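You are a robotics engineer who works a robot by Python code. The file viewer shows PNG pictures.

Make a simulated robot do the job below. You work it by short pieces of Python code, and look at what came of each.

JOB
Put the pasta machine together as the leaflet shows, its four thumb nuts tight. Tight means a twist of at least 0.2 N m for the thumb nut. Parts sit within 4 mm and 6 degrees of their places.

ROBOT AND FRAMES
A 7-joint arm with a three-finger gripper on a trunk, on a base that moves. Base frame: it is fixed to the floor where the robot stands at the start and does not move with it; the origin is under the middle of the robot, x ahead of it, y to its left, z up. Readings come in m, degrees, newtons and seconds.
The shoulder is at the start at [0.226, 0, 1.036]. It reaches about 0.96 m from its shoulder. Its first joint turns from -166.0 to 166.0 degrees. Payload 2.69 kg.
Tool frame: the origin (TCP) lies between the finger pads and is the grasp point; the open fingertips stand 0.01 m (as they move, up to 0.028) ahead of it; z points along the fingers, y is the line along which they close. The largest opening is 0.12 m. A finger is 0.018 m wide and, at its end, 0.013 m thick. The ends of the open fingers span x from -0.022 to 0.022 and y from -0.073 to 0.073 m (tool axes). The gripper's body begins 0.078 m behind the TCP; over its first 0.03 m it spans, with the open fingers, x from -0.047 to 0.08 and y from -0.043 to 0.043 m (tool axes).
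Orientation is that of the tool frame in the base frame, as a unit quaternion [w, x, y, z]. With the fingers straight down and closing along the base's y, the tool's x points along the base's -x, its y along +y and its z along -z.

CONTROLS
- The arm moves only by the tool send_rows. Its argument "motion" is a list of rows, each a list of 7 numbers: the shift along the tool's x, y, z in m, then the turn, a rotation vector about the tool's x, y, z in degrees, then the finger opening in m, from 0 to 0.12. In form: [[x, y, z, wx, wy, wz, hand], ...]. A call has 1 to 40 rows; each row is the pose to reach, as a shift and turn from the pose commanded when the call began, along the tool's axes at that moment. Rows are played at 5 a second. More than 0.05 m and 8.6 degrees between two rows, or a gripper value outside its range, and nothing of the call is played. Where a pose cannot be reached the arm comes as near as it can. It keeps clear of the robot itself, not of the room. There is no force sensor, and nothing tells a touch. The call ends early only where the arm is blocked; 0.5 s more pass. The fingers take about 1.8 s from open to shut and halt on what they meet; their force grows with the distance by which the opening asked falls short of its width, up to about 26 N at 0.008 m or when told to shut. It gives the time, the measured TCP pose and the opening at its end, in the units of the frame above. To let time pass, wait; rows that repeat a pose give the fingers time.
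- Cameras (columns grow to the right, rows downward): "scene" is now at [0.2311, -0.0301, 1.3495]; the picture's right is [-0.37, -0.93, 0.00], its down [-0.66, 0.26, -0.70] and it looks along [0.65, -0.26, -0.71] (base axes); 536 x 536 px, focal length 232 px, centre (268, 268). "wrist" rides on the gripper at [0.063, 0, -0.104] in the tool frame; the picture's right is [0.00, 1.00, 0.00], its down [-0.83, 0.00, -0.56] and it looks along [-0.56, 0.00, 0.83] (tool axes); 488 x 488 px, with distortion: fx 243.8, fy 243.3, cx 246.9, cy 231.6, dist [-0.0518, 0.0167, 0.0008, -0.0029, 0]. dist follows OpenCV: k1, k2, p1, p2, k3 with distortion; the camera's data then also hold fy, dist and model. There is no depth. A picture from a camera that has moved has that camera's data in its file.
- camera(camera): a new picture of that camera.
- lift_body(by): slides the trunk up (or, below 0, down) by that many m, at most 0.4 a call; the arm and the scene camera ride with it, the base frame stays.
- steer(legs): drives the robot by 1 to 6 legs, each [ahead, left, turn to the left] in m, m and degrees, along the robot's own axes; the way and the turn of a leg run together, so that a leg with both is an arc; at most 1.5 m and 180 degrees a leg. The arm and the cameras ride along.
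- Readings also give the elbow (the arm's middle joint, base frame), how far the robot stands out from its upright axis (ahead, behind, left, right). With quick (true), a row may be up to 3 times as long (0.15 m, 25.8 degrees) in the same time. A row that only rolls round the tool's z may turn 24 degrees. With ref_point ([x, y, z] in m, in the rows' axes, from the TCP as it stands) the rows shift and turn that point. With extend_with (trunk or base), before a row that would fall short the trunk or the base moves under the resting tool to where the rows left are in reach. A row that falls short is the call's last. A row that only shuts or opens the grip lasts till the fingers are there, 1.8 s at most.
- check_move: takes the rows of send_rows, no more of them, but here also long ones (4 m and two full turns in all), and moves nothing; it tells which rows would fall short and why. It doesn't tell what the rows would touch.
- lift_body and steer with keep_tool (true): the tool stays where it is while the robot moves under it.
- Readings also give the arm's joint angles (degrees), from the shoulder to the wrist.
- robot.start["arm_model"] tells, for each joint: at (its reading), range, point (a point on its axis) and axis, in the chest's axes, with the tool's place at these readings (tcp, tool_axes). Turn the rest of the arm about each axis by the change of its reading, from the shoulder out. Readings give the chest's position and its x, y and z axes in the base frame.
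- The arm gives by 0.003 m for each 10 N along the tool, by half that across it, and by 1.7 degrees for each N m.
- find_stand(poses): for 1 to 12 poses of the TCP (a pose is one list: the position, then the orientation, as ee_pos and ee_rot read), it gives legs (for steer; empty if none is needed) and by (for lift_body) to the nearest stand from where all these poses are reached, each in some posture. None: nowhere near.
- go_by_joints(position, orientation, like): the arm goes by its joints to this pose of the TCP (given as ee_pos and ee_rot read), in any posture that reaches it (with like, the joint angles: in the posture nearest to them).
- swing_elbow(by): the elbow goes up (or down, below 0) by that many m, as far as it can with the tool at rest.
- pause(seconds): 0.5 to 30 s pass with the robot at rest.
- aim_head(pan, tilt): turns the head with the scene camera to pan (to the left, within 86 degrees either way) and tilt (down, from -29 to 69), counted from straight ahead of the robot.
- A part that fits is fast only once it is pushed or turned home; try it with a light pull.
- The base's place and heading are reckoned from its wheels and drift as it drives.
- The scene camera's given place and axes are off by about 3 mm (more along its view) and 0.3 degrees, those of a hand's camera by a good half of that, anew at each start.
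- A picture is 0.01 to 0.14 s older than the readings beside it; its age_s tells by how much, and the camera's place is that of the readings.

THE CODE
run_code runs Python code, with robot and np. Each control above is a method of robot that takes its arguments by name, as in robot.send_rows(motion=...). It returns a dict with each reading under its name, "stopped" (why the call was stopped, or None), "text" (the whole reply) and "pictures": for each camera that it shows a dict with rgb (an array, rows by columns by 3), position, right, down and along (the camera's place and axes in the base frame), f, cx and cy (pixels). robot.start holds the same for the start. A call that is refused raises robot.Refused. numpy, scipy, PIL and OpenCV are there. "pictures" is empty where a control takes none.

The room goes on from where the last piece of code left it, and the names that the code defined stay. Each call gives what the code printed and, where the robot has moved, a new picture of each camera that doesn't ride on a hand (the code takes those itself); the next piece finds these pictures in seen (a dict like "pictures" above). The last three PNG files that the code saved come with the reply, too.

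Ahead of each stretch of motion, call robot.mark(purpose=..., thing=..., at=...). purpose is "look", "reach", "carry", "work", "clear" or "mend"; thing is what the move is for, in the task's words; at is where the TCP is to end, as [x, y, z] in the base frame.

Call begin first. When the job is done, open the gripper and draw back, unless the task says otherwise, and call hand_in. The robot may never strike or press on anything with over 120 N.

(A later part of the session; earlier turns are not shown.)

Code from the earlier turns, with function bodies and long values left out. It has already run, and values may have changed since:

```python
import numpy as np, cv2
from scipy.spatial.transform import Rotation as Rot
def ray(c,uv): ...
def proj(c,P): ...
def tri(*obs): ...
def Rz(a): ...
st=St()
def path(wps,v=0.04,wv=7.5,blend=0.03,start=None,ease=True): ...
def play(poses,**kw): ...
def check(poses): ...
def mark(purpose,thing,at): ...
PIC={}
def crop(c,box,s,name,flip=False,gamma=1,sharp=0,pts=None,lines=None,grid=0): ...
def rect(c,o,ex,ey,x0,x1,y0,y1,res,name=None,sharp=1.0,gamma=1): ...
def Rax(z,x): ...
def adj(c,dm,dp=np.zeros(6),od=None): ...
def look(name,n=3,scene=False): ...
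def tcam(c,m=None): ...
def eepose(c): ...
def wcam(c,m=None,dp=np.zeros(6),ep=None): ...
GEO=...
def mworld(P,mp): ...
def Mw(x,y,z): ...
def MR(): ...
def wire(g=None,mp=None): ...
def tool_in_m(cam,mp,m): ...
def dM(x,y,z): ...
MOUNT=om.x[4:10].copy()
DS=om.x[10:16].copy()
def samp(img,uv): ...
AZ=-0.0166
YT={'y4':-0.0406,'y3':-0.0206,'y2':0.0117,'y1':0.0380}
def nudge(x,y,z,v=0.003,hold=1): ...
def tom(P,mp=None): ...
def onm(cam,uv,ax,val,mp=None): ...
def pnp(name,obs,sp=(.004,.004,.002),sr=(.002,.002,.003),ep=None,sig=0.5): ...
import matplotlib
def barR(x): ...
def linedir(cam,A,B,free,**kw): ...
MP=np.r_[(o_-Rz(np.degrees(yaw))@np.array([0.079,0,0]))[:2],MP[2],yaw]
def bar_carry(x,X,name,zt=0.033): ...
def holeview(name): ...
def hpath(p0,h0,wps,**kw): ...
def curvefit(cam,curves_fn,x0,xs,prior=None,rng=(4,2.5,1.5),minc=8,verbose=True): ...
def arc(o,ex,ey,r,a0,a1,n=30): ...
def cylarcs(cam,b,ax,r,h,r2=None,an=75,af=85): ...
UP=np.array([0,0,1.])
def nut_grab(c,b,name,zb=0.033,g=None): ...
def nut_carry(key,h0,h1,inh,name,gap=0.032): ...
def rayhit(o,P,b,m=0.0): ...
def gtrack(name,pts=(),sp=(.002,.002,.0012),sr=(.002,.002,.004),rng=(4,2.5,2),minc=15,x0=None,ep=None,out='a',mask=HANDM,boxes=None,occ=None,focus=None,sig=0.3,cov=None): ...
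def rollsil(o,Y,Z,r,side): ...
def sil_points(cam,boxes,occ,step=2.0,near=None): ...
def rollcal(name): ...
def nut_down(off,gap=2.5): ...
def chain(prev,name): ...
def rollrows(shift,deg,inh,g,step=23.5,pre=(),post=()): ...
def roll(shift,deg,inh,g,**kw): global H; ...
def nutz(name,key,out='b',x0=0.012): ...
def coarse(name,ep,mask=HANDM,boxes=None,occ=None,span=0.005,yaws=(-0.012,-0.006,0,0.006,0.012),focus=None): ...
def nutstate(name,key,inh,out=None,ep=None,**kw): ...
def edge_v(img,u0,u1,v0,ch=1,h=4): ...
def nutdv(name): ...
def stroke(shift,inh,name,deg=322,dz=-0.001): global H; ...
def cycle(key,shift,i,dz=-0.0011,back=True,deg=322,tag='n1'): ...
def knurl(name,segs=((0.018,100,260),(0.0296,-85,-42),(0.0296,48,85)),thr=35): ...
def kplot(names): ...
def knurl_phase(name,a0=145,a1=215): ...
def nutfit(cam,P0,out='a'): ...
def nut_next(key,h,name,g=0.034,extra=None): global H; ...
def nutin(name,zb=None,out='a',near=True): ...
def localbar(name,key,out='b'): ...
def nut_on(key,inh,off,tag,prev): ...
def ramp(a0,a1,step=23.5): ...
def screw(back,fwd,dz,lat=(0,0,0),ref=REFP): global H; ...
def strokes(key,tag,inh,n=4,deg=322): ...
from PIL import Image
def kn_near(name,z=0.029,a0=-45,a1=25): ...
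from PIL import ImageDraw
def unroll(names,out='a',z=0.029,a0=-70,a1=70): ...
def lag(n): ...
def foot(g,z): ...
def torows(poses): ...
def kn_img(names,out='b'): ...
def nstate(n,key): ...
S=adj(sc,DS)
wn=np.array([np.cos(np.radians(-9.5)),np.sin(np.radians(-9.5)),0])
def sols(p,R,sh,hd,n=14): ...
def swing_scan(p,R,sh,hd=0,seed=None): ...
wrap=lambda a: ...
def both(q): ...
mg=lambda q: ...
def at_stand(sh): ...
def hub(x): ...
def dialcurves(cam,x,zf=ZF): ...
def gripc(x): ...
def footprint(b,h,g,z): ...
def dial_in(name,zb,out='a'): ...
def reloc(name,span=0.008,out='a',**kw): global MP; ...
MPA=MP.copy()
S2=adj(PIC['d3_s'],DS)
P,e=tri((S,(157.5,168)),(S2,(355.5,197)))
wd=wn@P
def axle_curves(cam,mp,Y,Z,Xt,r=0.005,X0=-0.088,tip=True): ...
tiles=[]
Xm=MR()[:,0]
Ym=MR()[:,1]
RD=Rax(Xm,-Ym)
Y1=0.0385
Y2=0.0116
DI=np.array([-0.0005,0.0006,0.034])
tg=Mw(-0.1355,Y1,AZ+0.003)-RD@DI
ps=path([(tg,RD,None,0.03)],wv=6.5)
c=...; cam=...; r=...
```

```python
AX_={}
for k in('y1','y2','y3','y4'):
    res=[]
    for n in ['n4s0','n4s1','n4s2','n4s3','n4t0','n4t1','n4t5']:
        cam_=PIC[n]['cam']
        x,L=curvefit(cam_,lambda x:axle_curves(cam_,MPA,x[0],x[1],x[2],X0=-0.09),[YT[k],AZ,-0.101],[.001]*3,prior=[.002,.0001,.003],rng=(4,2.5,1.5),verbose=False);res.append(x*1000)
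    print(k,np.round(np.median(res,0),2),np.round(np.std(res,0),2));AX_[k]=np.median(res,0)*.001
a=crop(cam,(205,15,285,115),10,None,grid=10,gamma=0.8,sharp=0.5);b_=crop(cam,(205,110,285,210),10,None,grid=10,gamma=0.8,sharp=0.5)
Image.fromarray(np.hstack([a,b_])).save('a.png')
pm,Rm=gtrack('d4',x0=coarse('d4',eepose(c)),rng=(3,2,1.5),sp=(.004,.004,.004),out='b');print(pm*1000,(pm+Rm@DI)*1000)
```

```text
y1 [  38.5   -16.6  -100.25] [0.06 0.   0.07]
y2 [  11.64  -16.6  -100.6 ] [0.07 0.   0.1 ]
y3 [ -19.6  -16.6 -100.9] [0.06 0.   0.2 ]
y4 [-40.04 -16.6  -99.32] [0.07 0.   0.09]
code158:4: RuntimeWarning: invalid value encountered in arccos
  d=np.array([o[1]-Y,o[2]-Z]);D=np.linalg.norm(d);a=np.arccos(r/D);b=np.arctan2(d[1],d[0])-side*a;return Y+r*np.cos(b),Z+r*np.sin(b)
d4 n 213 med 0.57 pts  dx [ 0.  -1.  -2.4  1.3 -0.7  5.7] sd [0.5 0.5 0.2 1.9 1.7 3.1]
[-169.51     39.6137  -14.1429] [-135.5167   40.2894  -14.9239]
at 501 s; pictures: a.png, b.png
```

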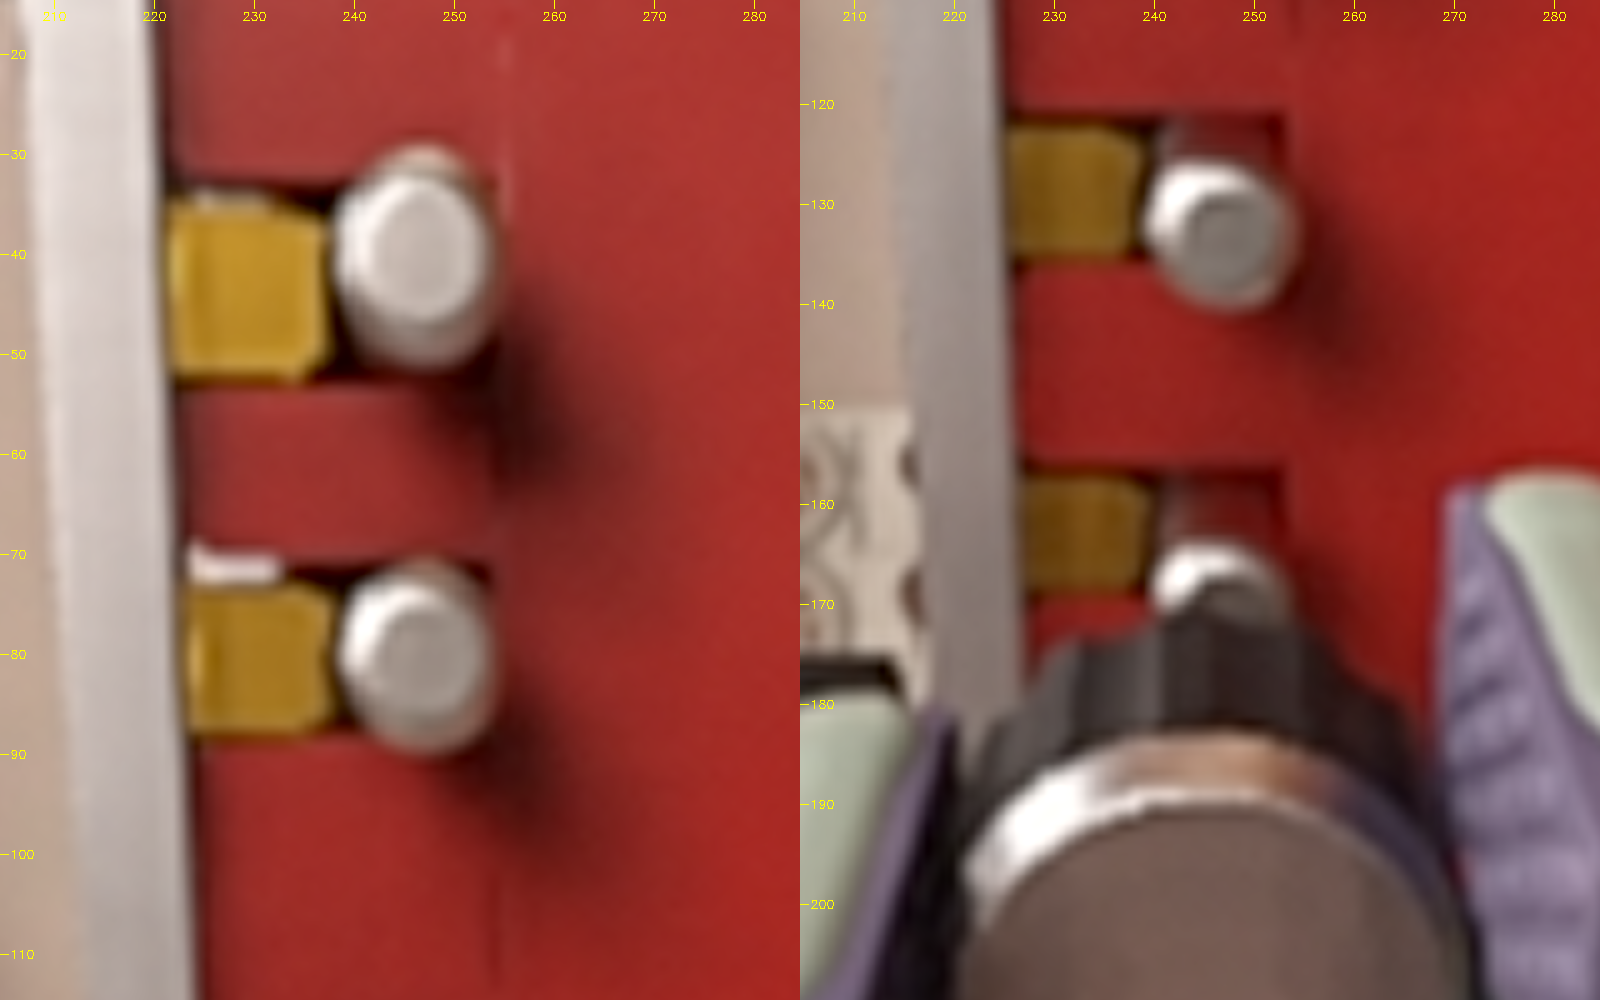

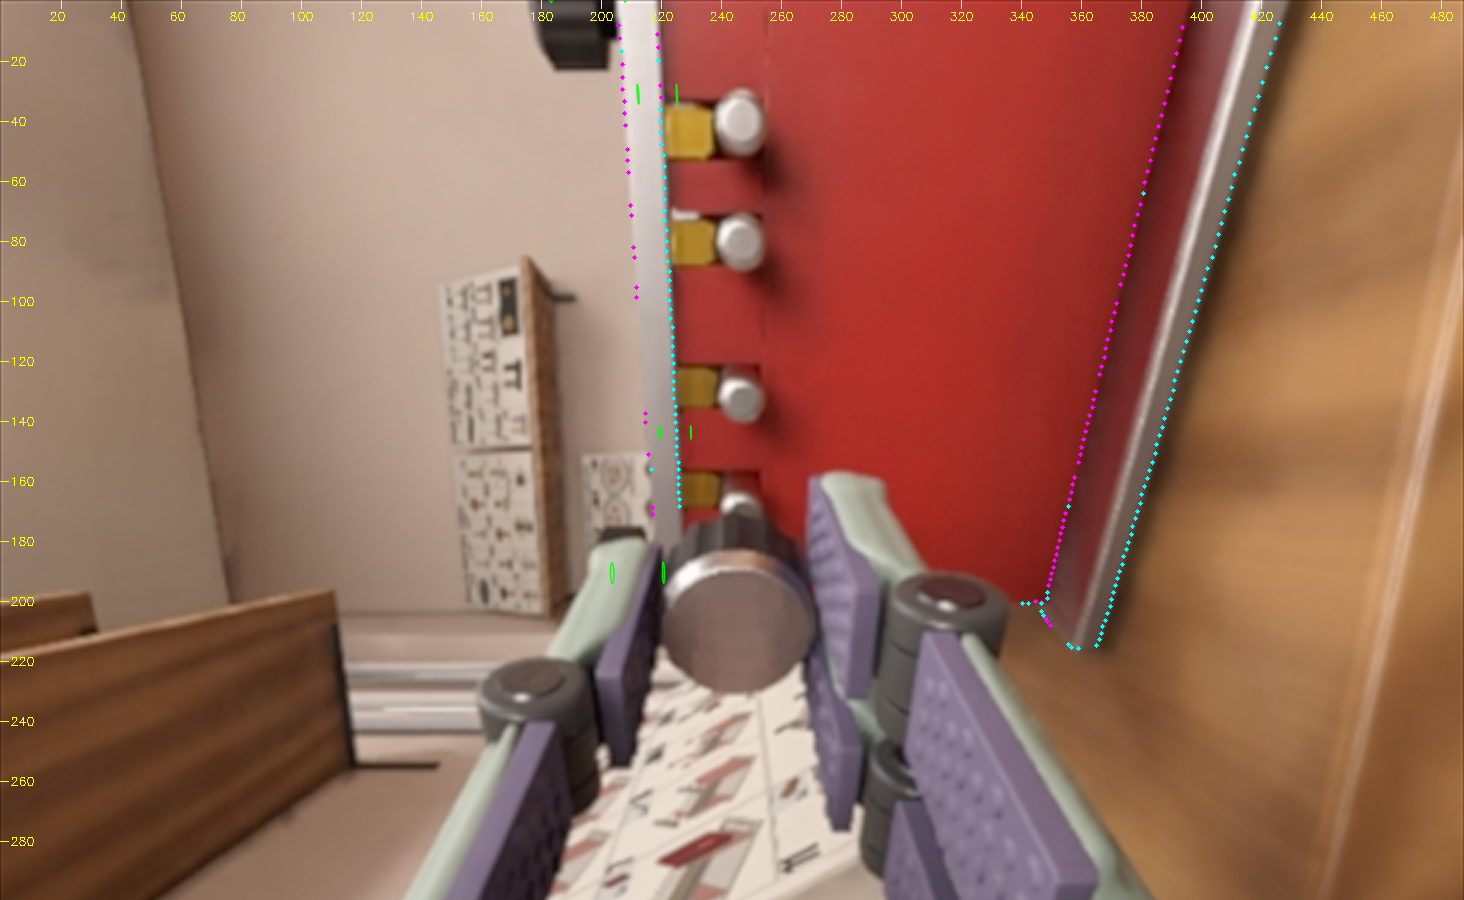

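```python
print(GEO)
TIP={'y1':(-100.5,38.5),'y2':(-100.7,11.64),'y3':(-100.9,-19.6),'y4':(-99.5,-40.04)}
def tipfit(name,keys=('y1','y2','y3','y4'),x0=None,ep=None,out='a',vmax=None,box=(215,15,280,200),arcs={},sr=(.002,.002,.003)):
    c=PIC[name];ep=ep or eepose(c);x0=np.zeros(6) if x0 is None else np.array(x0)
    # move the model instead of the camera, so that curvefit can be used
    cam0=wcam(c,None,np.zeros(6),ep)
    def back(P,x):
        Q=Rot.from_rotvec(x[3:]).as_matrix();return (P-ep[0]-x[:3])@Q+ep[0]
    def fn(x):
        L=[]
        for k in keys:
            X,Y=TIP[k];a0,a1=arcs.get(k,(0,345))
            L.append(back(mworld(arc(np.array([X+1.5,Y,AZ*1000]),np.array([0,-1.,0]),UP,4.9,a0,a1,24)*.001,MP),x))
        return L
    x,L=curvefit(cam0,fn,x0,[.001]*6,prior=[.004,.004,.004,*sr],rng=(3,2,1.5),minc=12)
    cam=wcam(c,None,x,ep);pm,Rm=tool_in_m(cam,MP,MOUNT);c['cam']=cam;c['pm']=pm;c['Rm']=Rm;c['dx']=x
    if out: crop(cam0,box,6,out,grid=10,gamma=0.8,sharp=0.5,lines=L)
    print('dx',np.round(x*1000,1),'tool',np.round(pm*1000,2));return pm,Rm
pts=[((TIP['y4'][0],TIP['y4'][1],AZ*1000),(246.7,39.3)),((TIP['y3'][0],TIP['y3'][1],AZ*1000),(246.5,80.3)),((TIP['y2'][0],TIP['y2'][1],AZ*1000),(246.7,133.3))]
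pm,Rm=pnp('d4',pts,sp=(.004,.004,.004),sig=0.25);print('dial base',(pm+Rm@DI)*1000)
cam=c['cam'];print('y1 tip px',proj(cam,mworld(np.array([[-100.5,38.5,-16.6],[-99,33.6,-16.6],[-100.5,35,-16.6]])*.001,MP)))
for v in (33,53,70.5,88.5,120.8,135.8,156.3,169.3): print(v,np.round(onm(cam,(232,v),0,-0.083)*1000,2))
print('rear edge',onm(cam,(343,200.6),0,-0.083)*1000,'base corner',onm(cam,(364.5,215.8),0,-0.105)*1000)
pm,Rm=tipfit('d4',x0=np.r_[0,-0.001,-0.0024,0,0,0],arcs={'y1':(-60,80),'y4':(-100,100)});print('dial base',(pm+Rm@DI)*1000)
```

```text
{'G': 0.075, 'T': 0.008, 'WP': np.float64(0.07186304106134911), 'H': np.float64(0.10363159940141321), 'ys': np.float64(0.06347868330199774), 'hs': np.float64(0.020692531993587383), 'y1': np.float64(0.03807528916828526), 'y2': np.float64(0.011899772640628052), 'y3': np.float64(-0.0196920413048815), 'y4': np.float64(-0.04038003764490162), 'sw': np.float64(0.005816243096602584), 'sd': np.float64(0.02114110133761499), 'bf': np.float64(-0.030550176709596248), 'bw': np.float64(0.010083426235881774), 'bz': np.float64(-0.045436060964620544), 'bl': np.float64(0.01057769004823027), 'br': np.float64(0.024845120567625858), 'BW': np.float64(0.07370650318334784), 'BR': np.float64(0.11825059777286108), 'BL': np.float64(-0.10210769395531533)}
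res [[-0.3, 0.0], [0.2, -0.1], [0.2, 0.0]] dx [ 0.2 -0.9 -2.5  0.6  1.   0.1] tool in frame [-169.66   39.71  -14.29]
dial base [-135.6621   40.1929  -15.0234]
y1 tip px [[247.0022 171.4219]
 [246.968  164.2393]
 [246.9896 166.7854]]
33 [-83.   -44.79  -7.83]
53 [-83.   -34.46  -7.45]
70.5 [-83.   -24.82  -7.09]
88.5 [-83.   -14.26  -6.71]
120.8 [-83.     6.48  -5.97]
135.8 [-83.    17.01  -5.6 ]
156.3 [-83.    32.46  -5.05]
169.3 [-83.    42.97  -4.68]
rear edge [ -83.       71.0847 -100.8202] base corner [-105.       73.7661 -111.6827]
pts 87 of 96 med 0.3 [-0.02, 0.04, 0.17, 0.13]
dx [ 1.2  2.9 -3.   0.1  0.3 -0.6] tool [-173.49   38.81  -14.77]
dial base [-139.4916   39.2711  -15.4956]
at 501 s; pictures: a.png
```

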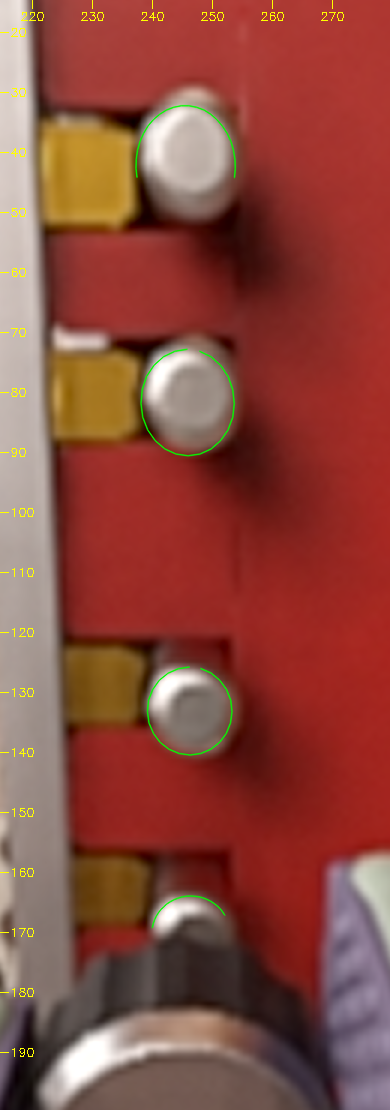

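```python
SL={'y1':38.07,'y2':11.9,'y3':-19.7,'y4':-40.38}
def slotE(keys=('y1','y2','y3','y4'),sw=5.25,z0=-3,z1=-9):
    return [((-83,SL[k]+s*sw,z0),(-83,SL[k]+s*sw,z1)) for k in keys for s in(-1,1)]
cam=wcam(c,None,np.array([0.2,-0.9,-2.5,0.6,1,0.1])*.001)
# colour profile along the slots: red plate versus not red
def slotprof(cam,z=(-4,-5.5,-7,-8.5),Y=np.arange(-50,48,0.1)):
    pr=np.mean([samp(cam['f32'],proj(cam,mworld(np.c_[np.full(len(Y),-83),Y,np.full(len(Y),zz)]*.001,MP))) for zz in z],0);return Y,pr
Y,pr=slotprof(cam)
import matplotlib;matplotlib.use('Agg');import matplotlib.pyplot as plt
plt.figure(figsize=(15,5));[plt.plot(Y,pr[:,i],k) for i,k in enumerate('rgb')];plt.xticks(np.arange(-50,50,2));plt.grid();plt.savefig('a.png',bbox_inches='tight');plt.close()
```

```text
Traceback (most recent call last):
  File "code231", line 9, in <module>
    import matplotlib;matplotlib.use('Agg');import matplotlib.pyplot as plt
    ^^^^^^^^^^^^^^^^^
ModuleNotFoundError: No module named 'matplotlib'
at 501 s; pictures: none, as the robot has not moved
```

```python
def plot(x,ys,name='a',W=1500,Hh=400,step=2):
    im=Image.new('RGB',(W,Hh),'white');d=ImageDraw.Draw(im);lo=min(np.min(y) for y in ys);hi=max(np.max(y) for y in ys)
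    fx=lambda v:(v-x[0])/(x[-1]-x[0])*(W-1);fy=lambda v:(Hh-20)*(1-(v-lo)/(hi-lo))
    for t in np.arange(np.ceil(x[0]/step)*step,x[-1],step): d.line([(fx(t),0),(fx(t),Hh-15)],fill=(220,220,220));d.text((fx(t)-6,Hh-13),f'{t:g}',fill='black')
    for y,k in zip(ys,['red','green','blue','black']): d.line([(fx(a),fy(b)) for a,b in zip(x,y)],fill=k)
    im.save(name+'.png')
plot(Y,[pr[:,0],pr[:,1],pr[:,2]])
rect(cam,Mw(-0.083,0,0),Ym*-1,UP,-0.05,0.05,-0.026,0.008,0.00007,'b',sharp=0.3,gamma=0.8);None
```

```text
at 501 s; pictures: a.png, b.png
```

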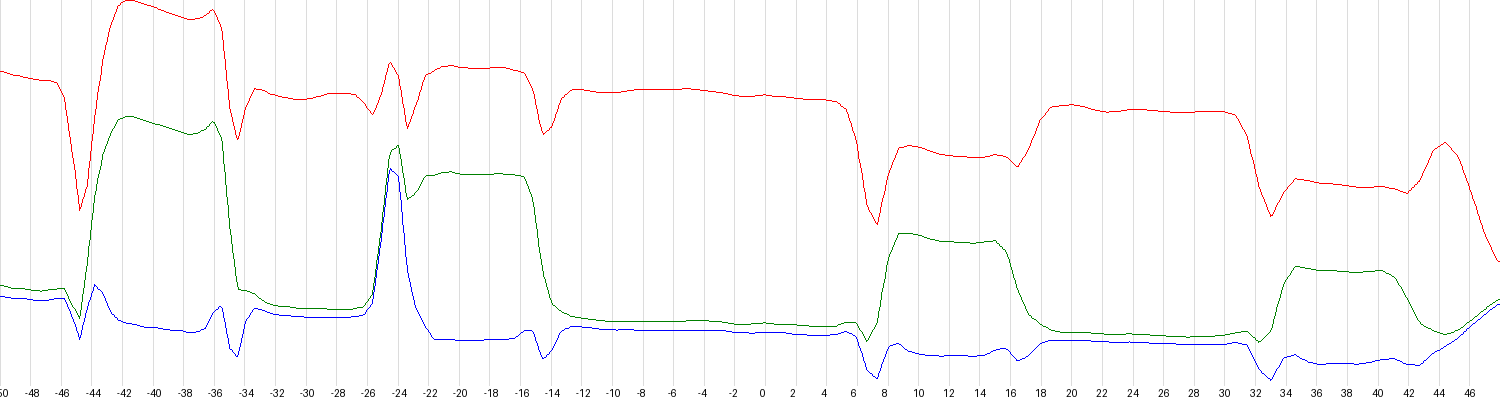

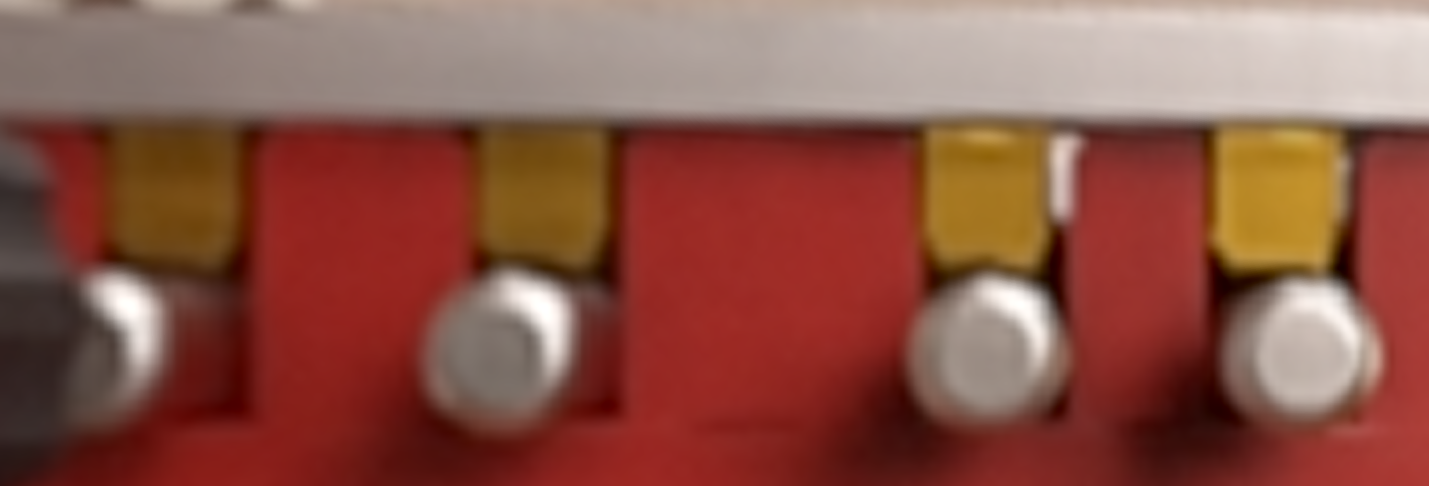

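```python
d=np.array([32,-1.5,-1.6])*.001
ps=path([(st.p+dM(*(d*[0.5,1,1])),None,None,0.008),(st.p+dM(*d),None,None,0.006)],blend=0.005);r=play(ps+ps[-1:]*2)
c=look('d5');ep=eepose(c);cam=wcam(c,None,np.array([0.2,-0.9,-2.5,0.6,1,0.1])*.001);print(tool_in_m(cam,MP,MOUNT)[0]*1000)
a=crop(cam,(205,5,285,105),10,None,grid=10,gamma=0.8,sharp=0.5,pts=mworld(np.array([[*TIP[k],AZ*1000] for k in TIP])*.001,MP));b_=crop(cam,(205,100,285,200),10,None,grid=10,gamma=0.8,sharp=0.5,pts=mworld(np.array([[*TIP[k],AZ*1000] for k in TIP])*.001,MP))
Image.fromarray(np.hstack([a,b_])).save('a.png')
Y,pr=slotprof(cam);plot(Y,[pr[:,0],pr[:,1],pr[:,2]],'b')
```

```text
t 502.3 stopped None pos [0.8421 0.158  0.9199] err mm [ 1.1 -0.3  2.5] rot err [ 0.1  -0.28  0.02] w 0.0285 q [-34.7, 50.4, 68.2, 95.4, -133.9, -75.1, -20.9] elbow [0.6829, 0.5859, 0.8182]
d5 cam-in-cmd [-1.1 -1.5  0.6] [-4.6  2.4 -3.2] cam-in-read [-0.   1.2  0.8] [-0.8  2.8 -6.6]
[-136.673    38.148   -15.9189]
at 502 s; pictures: scene, a.png, b.png
```

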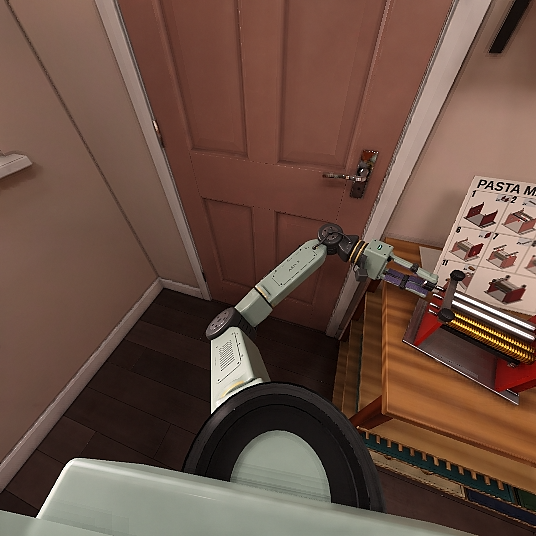

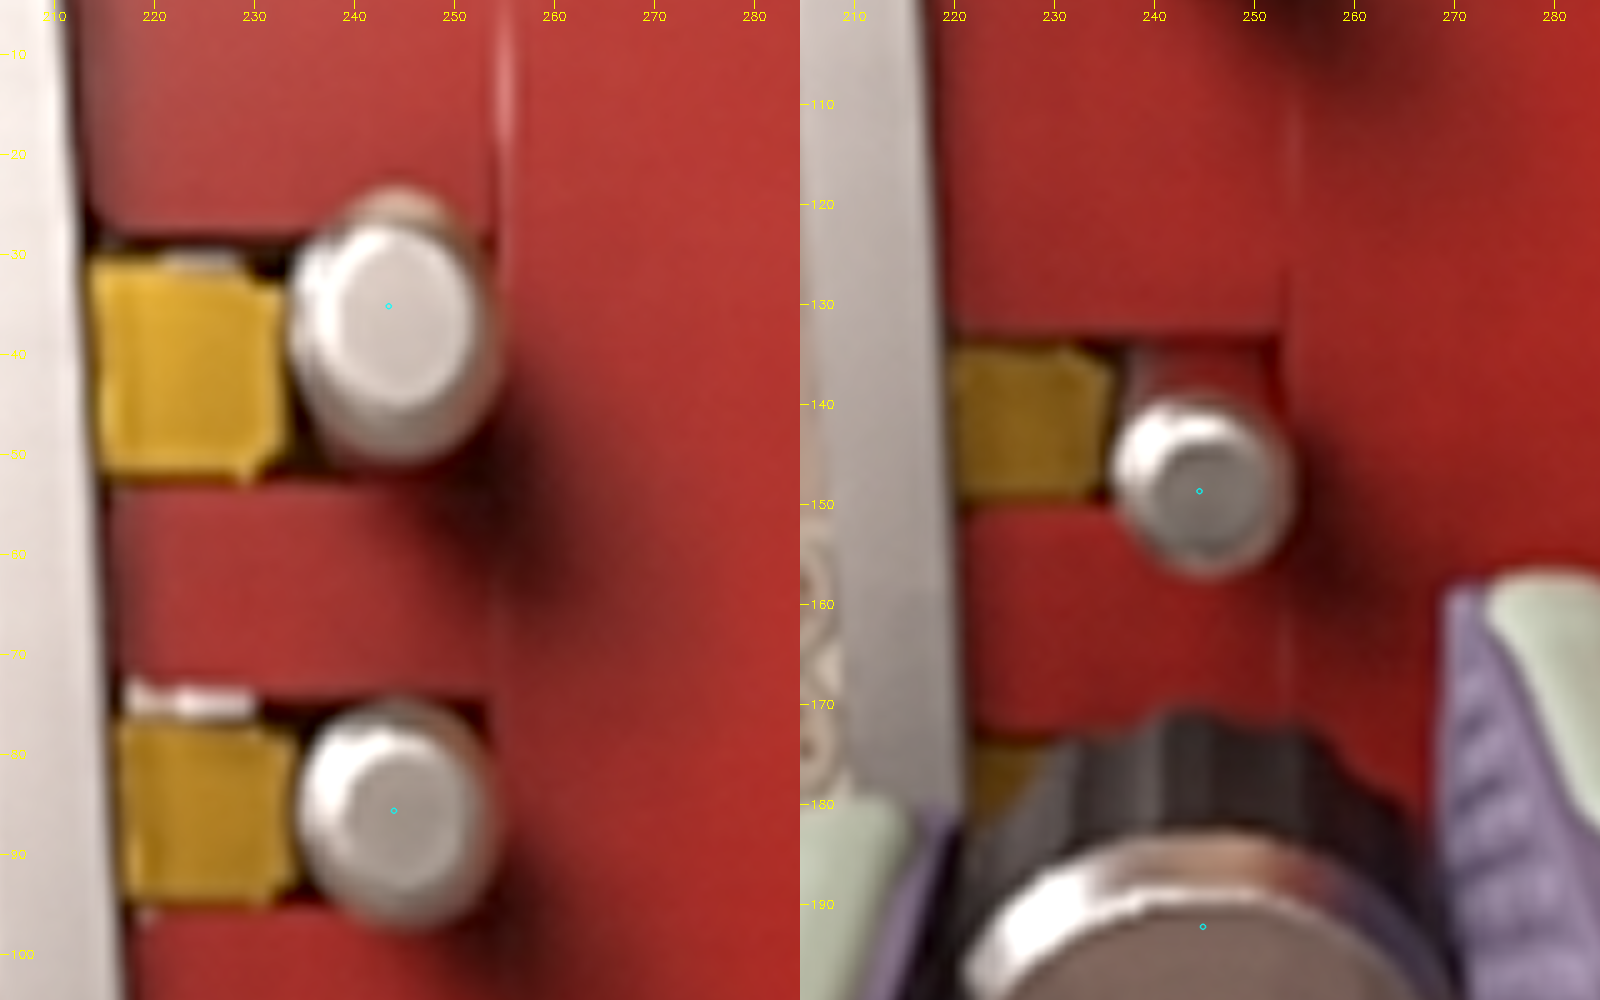

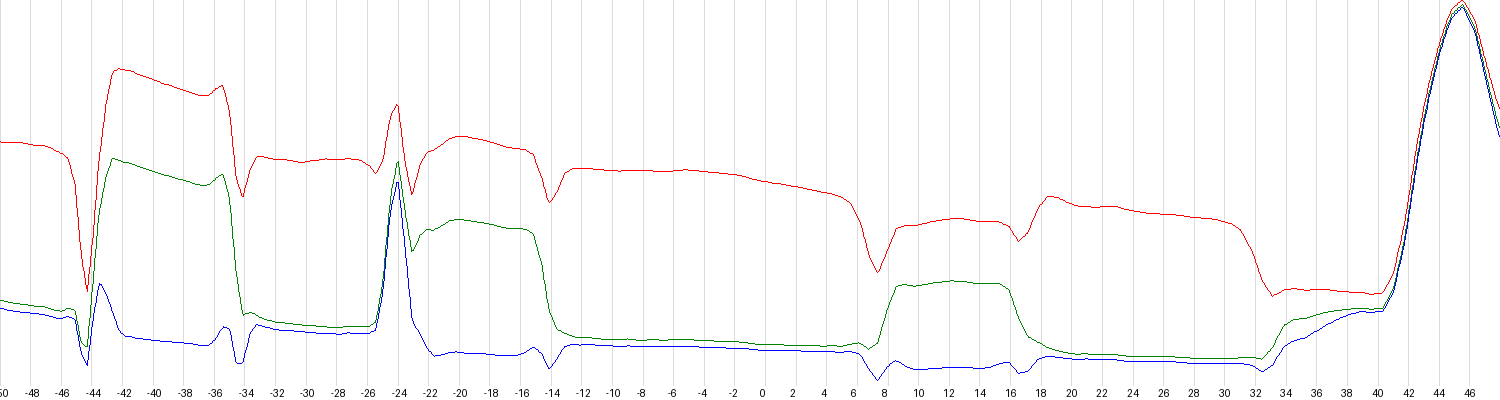

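```python
P3=lambda k:(TIP[k][0],TIP[k][1],AZ*1000)
pm,Rm=pnp('d5',[(P3('y4'),(244.4,36.2)),(P3('y3'),(244.6,86.0)),(P3('y2'),(245.1,148.9))],sp=(.004,.004,.004),sig=0.25);print('dial base',(pm+Rm@DI)*1000,np.degrees(Rot.from_matrix(Rm@(MR().T@RD).T).as_rotvec()))
cam=c['cam'];tc=tcam(c)
print('y1 tip in tool',Rm.T@(np.array(P3('y1'))*.001-pm)*1000)
# dial centre across the fingers, from its outline on both sides
x=dial_in('d5',0.034,'a')
print(proj(tc,np.array([[-0.0005,0.0006,0.034],[-0.0005,0.0006,0.014]])))
```

```text
res [[-0.2, -0.1], [0.1, 0.2], [0.1, -0.1]] dx [ 0.3 -0.2 -2.1  0.3  0.7 -0.3] tool in frame [-137.36   37.87  -15.5 ]
dial base [-103.3622   38.3374  -16.2386] [ 0.1348  0.2334 -0.0592]
y1 tip in tool [-0.6648  0.9501 36.8635]
pts 88 of 90 med 0.31 [-0.04, 0.28, -0.2]
dial base in tool [ 0.0879  0.6083 32.4734]
[[244.8911 193.8367]
 [244.7626 209.3671]]
at 502 s; pictures: a.png
```

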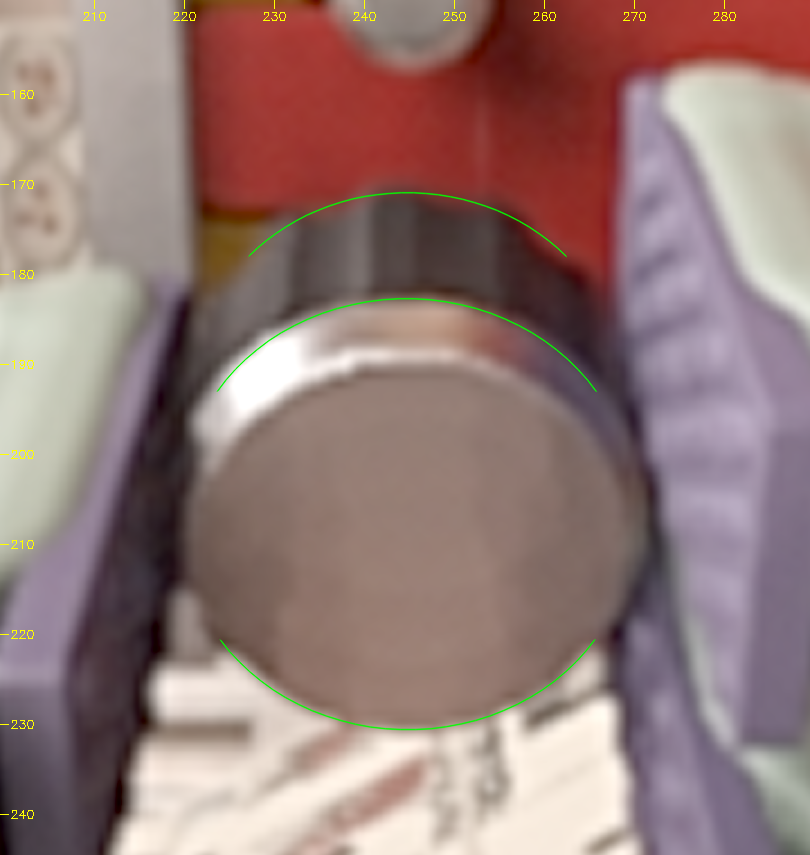

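```python
def tips(name,keys=('y2','y3','y4'),ref='d5',UV0={'y4':(244.4,36.2),'y3':(244.6,86.0),'y2':(245.1,148.9)},half=6.5):
    "find the axle ends by matching their look in a reference picture, on the plane of their faces"
    c=PIC[name];a=PIC[ref];ep=eepose(c);cam=wcam(c,None,a['dxp'],ep);obs=[]
    for k in keys:
        o=mworld(np.array(P3(k))*.001,MP)[0];o0=mworld(onm(a['cam'],UV0[k],0,TIP[k][0]*.001),MP)[0];h=half*.001
        T=rect(a['cam'],o0,MR()[:,1],UP,-h,h+1e-6,-h,h+1e-6,0.0001,sharp=0).astype(np.float32);W=0.005
        I=rect(cam,o,MR()[:,1],UP,-h-W,h+W+1e-6,-h-W,h+W+1e-6,0.0001,sharp=0).astype(np.float32)
        M=np.zeros(T.shape[:2],np.float32);cv2.circle(M,(T.shape[1]//2,T.shape[0]//2),int(half*10*0.72),1,-1)
        m=cv2.matchTemplate(I[...,1],T[...,1],cv2.TM_CCOEFF_NORMED,mask=M);j=np.unravel_index(np.nanargmax(m),m.shape)
        P=o+MR()[:,1]*(j[1]*1e-4-W)-UP*(j[0]*1e-4-W);obs.append((P3(k),proj(cam,P[None])[0]));print(k,np.round(obs[-1][1],1),round(float(m[j]),2),end='; ')
    return pnp(name,obs,sp=(.006,.006,.004),sig=0.25)
PIC['d5']['dxp']=np.array([0.3,-0.2,-2.1,0.3,0.7,-0.3])*.001
mark('work','dial',Mw(-0.0835,Y1,AZ)-RD@DI)
d=np.array([8.5,0.4,-0.3])*.001
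ps=path([(st.p+dM(*(d*[0.25,1,1])),None,None,0.002),(st.p+dM(*d),None,None,0.002)],blend=0.001);r=play(ps+ps[-1:])
c=look('d6');pm,Rm=tips('d6');print('dial base',(pm+Rm@DI)*1000);x=dial_in('d6',0.034,None)
crop(c['cam'],(190,0,310,245),4,'a',grid=10,gamma=0.8,sharp=0.5);None
```

```text
t 503.8 stopped None pos [0.8381 0.1506 0.9197] err mm [ 0.8 -0.1  2.6] rot err [ 0.1  -0.28  0.02] w 0.0285 q [-34.1, 50.2, 68.3, 95.9, -133.3, -74.3, -21.2] elbow [0.6871, 0.5819, 0.8148]
d6 cam-in-cmd [-0.1 -3.  -0.8] [-3.3  0.8 -2.6] cam-in-read [ 0.6 -0.2 -0.5] [ 0.4  1.2 -6. ]
y2 [244.9 152.3] 0.98; y3 [244.5  86. ] 0.99; y4 [244.3  33.1] 0.97; res [[0.2, -0.1], [0.0, 0.2], [-0.2, -0.1]] dx [ 0.7 -0.6 -2.7  0.6  1.1 -0.4] tool in frame [-129.43   38.14  -15.58]
dial base [-95.4324  38.6245 -16.3009]
pts 86 of 90 med 0.31 [-0.03, 0.29, -0.29]
dial base in tool [ 0.1664  0.6387 32.2803]
at 504 s; pictures: scene, a.png
```

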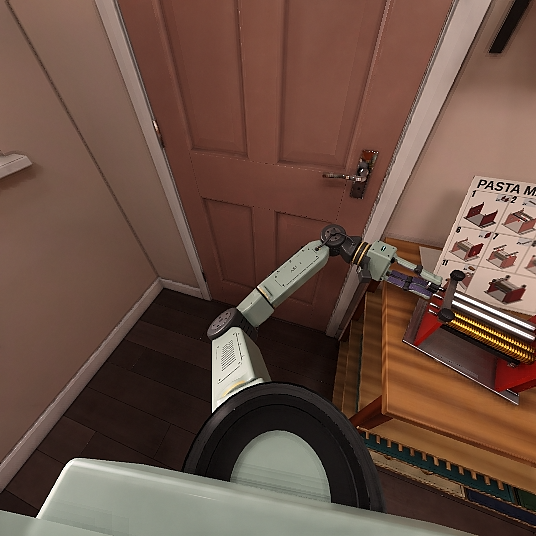

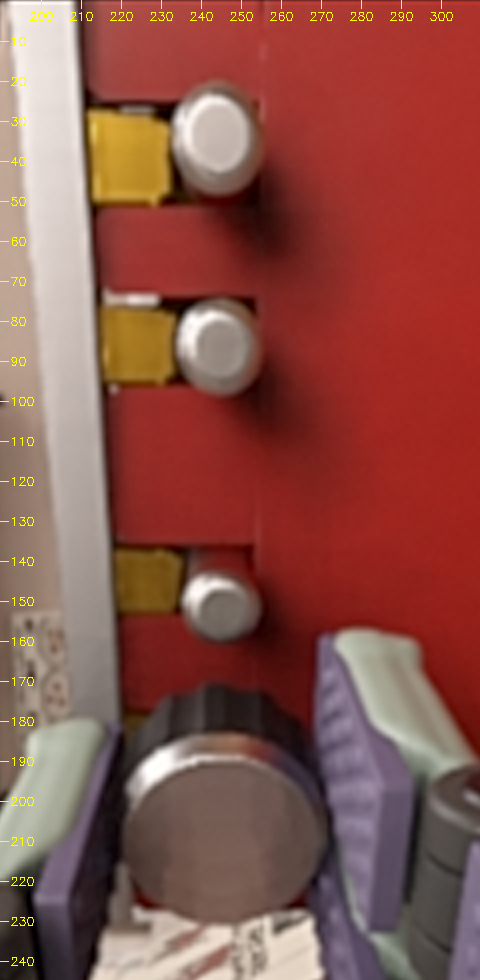

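```python
nudge(13.5,0,-0.2,v=0.0025,hold=1)
c=look('d7');pm,Rm=tips('d7');print('dial base',(pm+Rm@DI)*1000,'cmd',tom(st.p+st.R@DI)*1000);x=dial_in('d7',0.034,None)
crop(c['cam'],(190,100,310,245),7,'a',grid=10,gamma=0.8,sharp=0.5);None
```

```text
t 505.5 stopped None pos [0.831  0.1398 0.9196] err mm [0.1 1.  2.7] rot err [ 0.12 -0.2   0.1 ] w 0.0285 q [-33.5, 49.6, 68.6, 97.0, -132.4, -72.7, -21.8] elbow [0.6867, 0.5786, 0.8136]
d7 cam-in-cmd [-1.  -4.3 -0.6] [-2.7 -0.3 -2.9] cam-in-read [-1.6 -1.4  0.3] [ 0.7  1.4 -5. ]
y2 [244.8 161.3] 0.98; y3 [244.2  89.7] 0.99; y4 [243.9  31.2] 0.98; res [[0.1, -0.1], [0.1, 0.3], [-0.2, -0.1]] dx [ 0.2  0.2 -3.4  0.4  0.7 -0.7] tool in frame [-116.62   37.26  -15.74]
dial base [-82.6245  37.7867 -16.4382] cmd [-81.5  37.4 -15.7]
pts 84 of 90 med 0.35 [-0.11, 0.47, -0.27]
dial base in tool [ 0.3117  0.6441 31.7306]
at 506 s; pictures: scene, a.png
```

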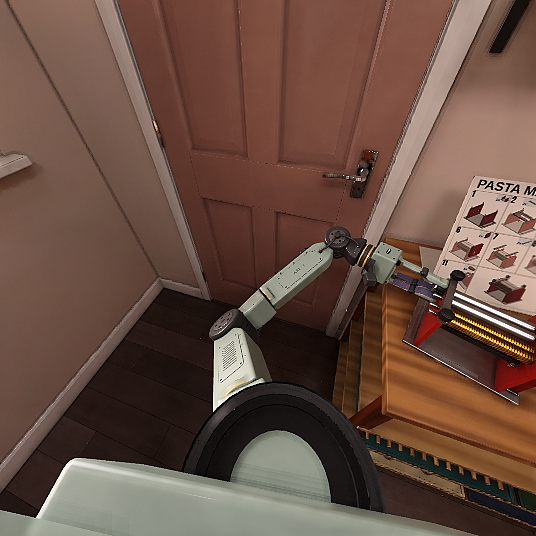

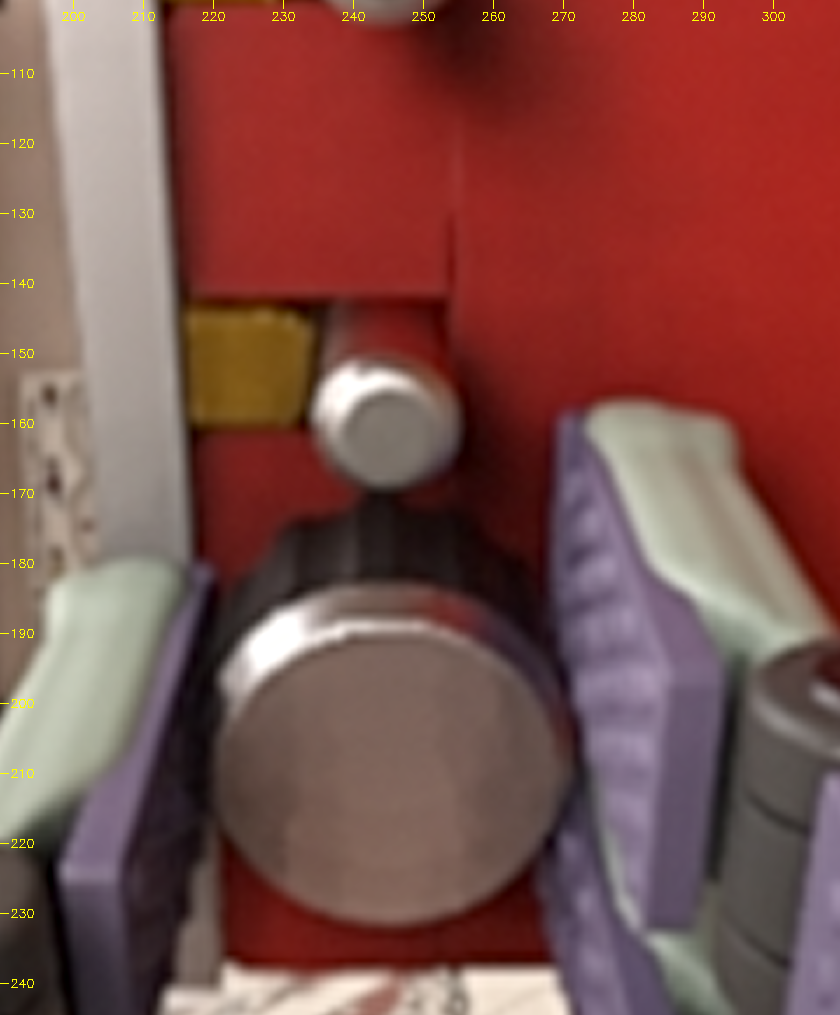

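```python
nudge(4,0.4,0,v=0.002,hold=1)
c=look('d8');pm,Rm=tips('d8');print('dial base',(pm+Rm@DI)*1000,'cmd',tom(st.p+st.R@DI)*1000);x=dial_in('d8',0.034,None)
crop(c['cam'],(190,100,310,245),7,'a',grid=10,gamma=0.8,sharp=0.5);None
```

```text
t 506.7 stopped None pos [0.8308 0.1386 0.9204] err mm [1.4 3.5 3.5] rot err [-0.02 -0.08  0.18] w 0.0285 q [-33.2, 49.6, 68.5, 97.0, -132.3, -72.6, -21.8] elbow [0.6871, 0.5791, 0.8133]
d8 cam-in-cmd [-0.5 -2.1 -3.1] [-1.8 -2.7 -2.5] cam-in-read [-1.2  1.4  0.5] [-1.5  0.4 -3.9]
y2 [245.  160.6] 0.98; y3 [244.3  88.1] 0.99; y4 [244.   28.6] 0.98; res [[-0.0, -0.1], [0.2, 0.2], [-0.1, -0.1]] dx [ 0.6  0.2 -2.7  0.1  0.2 -0.5] tool in frame [-115.6    37.9   -15.68]
dial base [-81.6044  38.4941 -16.3132] cmd [-77.5  37.8 -15.7]
pts 84 of 90 med 0.39 [-0.1, 0.45, -0.25]
dial base in tool [ 0.3106  0.6292 31.7501]
at 507 s; pictures: scene, a.png
```

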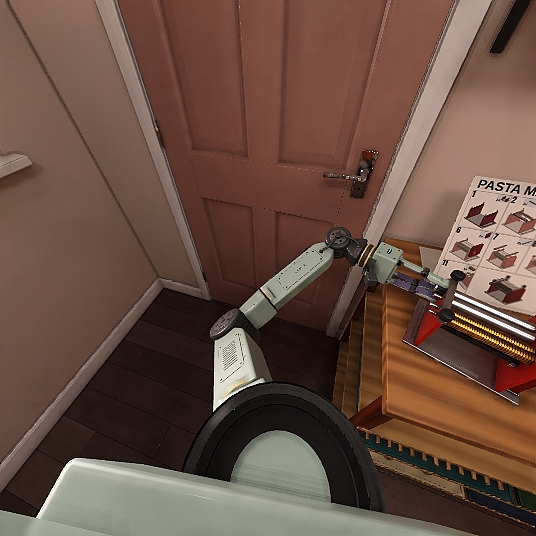

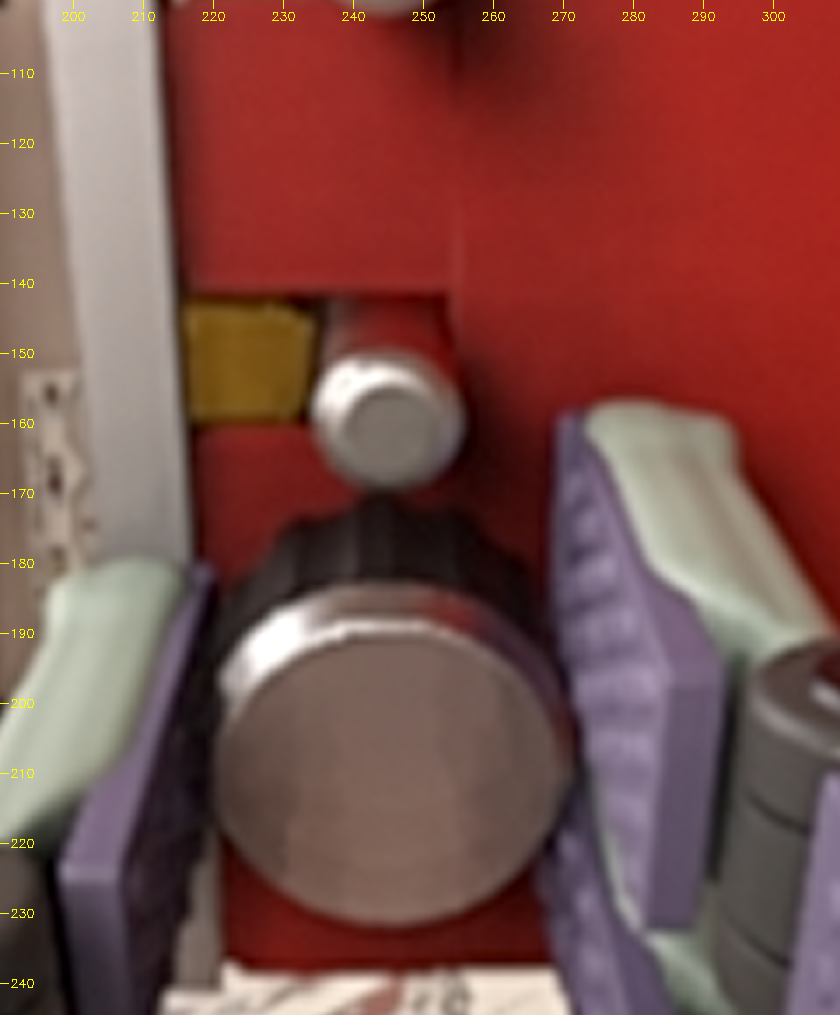

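```python
nudge(-6.5,0,0,v=0.004,hold=1)
c=look('d9');pm,Rm=tips('d9');print('dial base',(pm+Rm@DI)*1000,'cmd',tom(st.p+st.R@DI)*1000);x=dial_in('d9',0.034,None)
```

```text
t 507.7 stopped None pos [0.8325 0.1402 0.921 ] err mm [ 0.1 -0.6  4.1] rot err [ 0.1  -0.28  0.02] w 0.0285 q [-33.5, 50.2, 68.8, 96.7, -133.0, -72.7, -21.5] elbow [0.6888, 0.5798, 0.8158]
d9 cam-in-cmd [-0.8 -3.4  0.6] [-3.8  2.1 -2.6] cam-in-read [-0.5  0.9  0.1] [ 0.   2.5 -6. ]
y2 [245.2 158.5] 0.98; y3 [244.8  87.1] 0.99; y4 [244.5  28.8] 0.98; res [[0.2, -0.1], [0.0, 0.2], [-0.2, -0.1]] dx [ 0.6  0.2 -3.3  0.6  1.2 -0.5] tool in frame [-118.     38.24  -15.45]
dial base [-83.9974  38.7056 -16.1777] cmd [-84.   37.8 -15.7]
pts 90 of 90 med 0.37 [-0.01, 0.42, -0.27]
dial base in tool [ 0.3588  0.6413 31.6903]
at 508 s; pictures: scene
```

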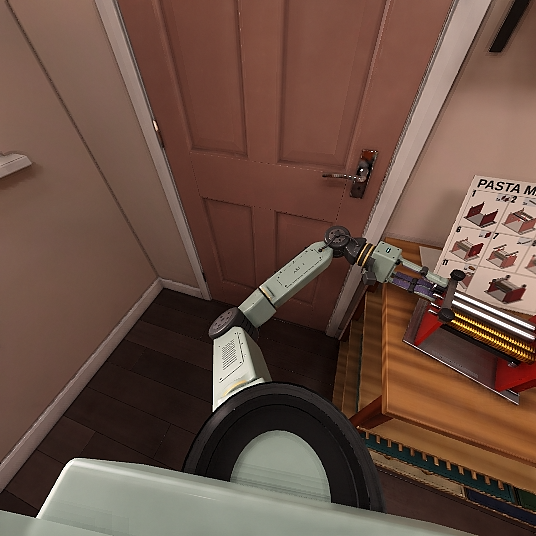

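```python
nudge(-2.5,0,-0.5,v=0.003,hold=1)
c=look('d10',scene=True);pm,Rm=tips('d10');print('dial base',(pm+Rm@DI)*1000,'cmd',tom(st.p+st.R@DI)*1000);x=dial_in('d10',0.034,None)
a=crop(PIC['d4_s'],(410,255,536,375),6,None,gamma=0.7);b_=crop(PIC['d10_s'],(410,255,536,375),6,None,gamma=0.7);Image.fromarray(np.hstack([a,b_])).save('a.png')
```

```text
t 508.4 stopped None pos [0.8334 0.1437 0.9194] err mm [-0.2  0.7  3. ] rot err [ 0.1  -0.28  0.02] w 0.0285 q [-33.7, 50.2, 68.7, 96.6, -133.1, -73.1, -21.5] elbow [0.686, 0.5838, 0.8153]
d10 cam-in-cmd [-0.5 -4.  -0.7] [-3.9  1.4 -3.2] cam-in-read [-1.1 -0.8 -0.2] [-0.2  1.8 -6.7]
y2 [244.9 157.5] 0.98; y3 [244.5  87.3] 0.99; y4 [244.2  30.7] 0.99; res [[0.2, -0.2], [0.0, 0.3], [-0.2, -0.1]] dx [ 0.5 -0.8 -2.7  0.6  1.2 -0.7] tool in frame [-120.73   37.97  -15.62]
dial base [-86.7299  38.4377 -16.3433] cmd [-86.5  37.8 -16.2]
pts 90 of 90 med 0.33 [-0.04, 0.38, -0.26]
dial base in tool [ 0.3315  0.6545 31.7733]
at 508 s; pictures: scene, a.png
```

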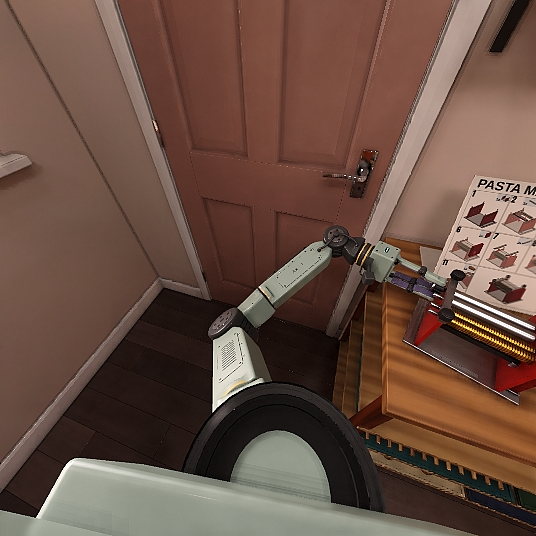

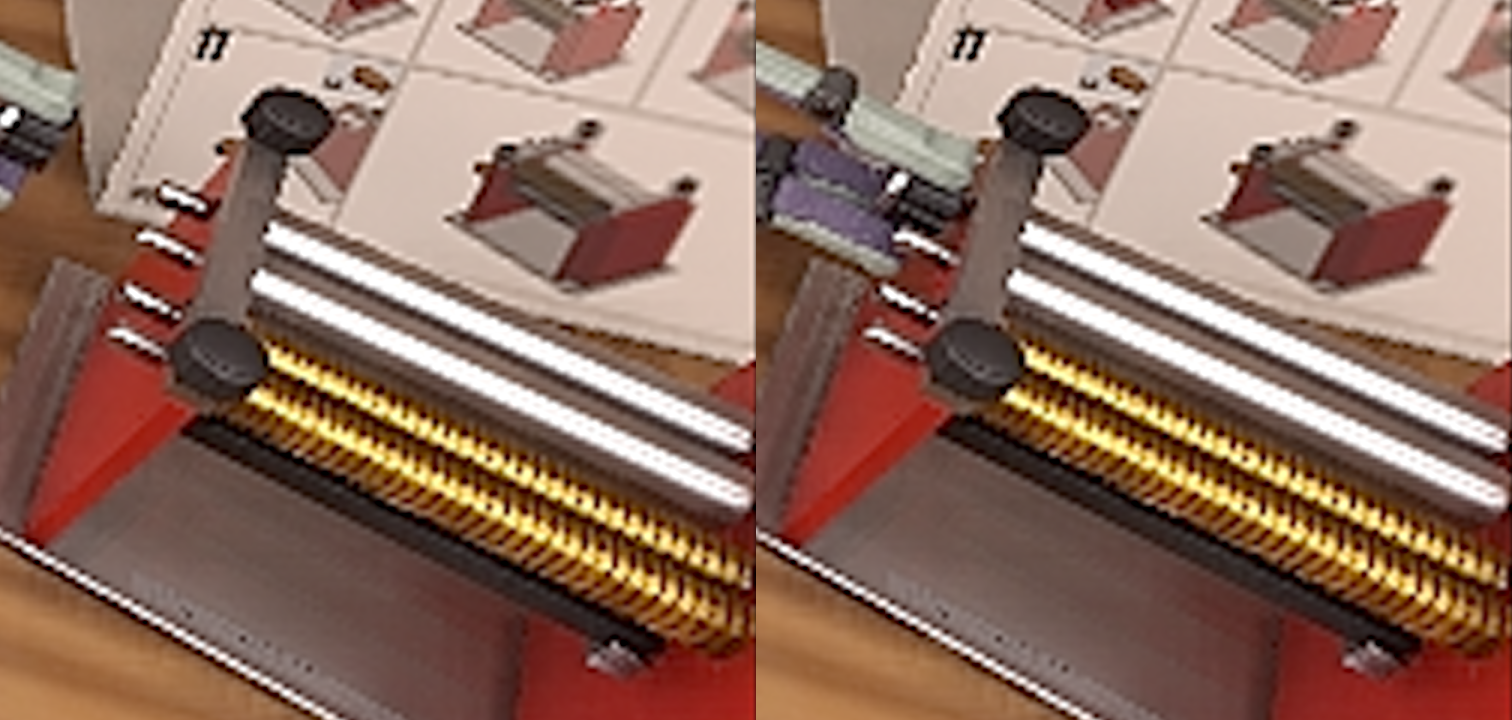

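```python
mark('work','dial',Mw(-0.121,Y1,AZ))
p1=st.p+dM(-0.0045,0,0)
r=play([(st.p,st.R,0.034),(st.p+dM(-0.002,0,0),st.R,0.034),(p1,st.R,0.034),(p1,st.R,0.034),(p1,st.R,0.0)])
c=look('d11');pm,Rm=tips('d11');x=dial_in('d11',0.038,'a')
nudge(11,0,0,v=0.003,hold=1)
c=look('d12');pm,Rm=tips('d12');print('cmd',tom(st.p)*1000);x=dial_in('d12',0.038,'b')
```

```text
t 510.2 stopped None pos [0.8344 0.1462 0.9198] err mm [-1.4 -0.7  3.4] rot err [ 0.06 -0.1   0.  ] w 0.0285 q [-33.9, 50.1, 68.5, 96.2, -133.2, -73.6, -21.3] elbow [0.6856, 0.5825, 0.8164]
d11 cam-in-cmd [-0.9 -1.7  0. ] [-2.5 -0.5 -3.7] cam-in-read [-1.8  1.8 -1.3] [-0.7 -0.5 -4.7]
y2 [243.9 154.4] 0.98; y3 [243.2  85.9] 0.99; y4 [242.7  30.8] 0.98; res [[0.0, -0.1], [0.0, 0.3], [-0.0, -0.1]] dx [ 1.  -0.3 -2.5  0.1  0.2 -0.6] tool in frame [-124.69   38.37  -16.27]
pts 90 of 90 med 0.39 [-0.12, 0.4, -0.32]
dial base in tool [ 0.2628  0.5609 35.5313]
t 511.5 stopped None pos [0.8334 0.1408 0.9205] err mm [2.8 3.5 4.1] rot err [ 0.12 -0.2   0.1 ] w 0.0285 q [-33.5, 49.9, 68.6, 96.8, -132.5, -72.8, -21.8] elbow [0.6868, 0.5812, 0.8144]
d12 cam-in-cmd [ 0.4 -3.3 -3. ] [-3.5 -2.  -2.4] cam-in-read [1.1 1.  1.4] [-0.1 -0.3 -4.5]
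y2 [243.9 157.9] 0.99; y3 [243.4  86.7] 0.99; y4 [242.8  28.7] 0.99; res [[0.2, -0.1], [-0.1, 0.2], [-0.1, -0.1]] dx [ 1.1  0.5 -3.4  0.4  0.7 -0.6] tool in frame [-118.82   38.28  -16.12]
cmd [-114.    37.3  -15.6]
pts 85 of 90 med 0.48 [-0.47, 0.48, -0.28]
dial base in tool [ 0.1952  0.5919 35.6007]
at 512 s; pictures: scene, a.png, b.png
```

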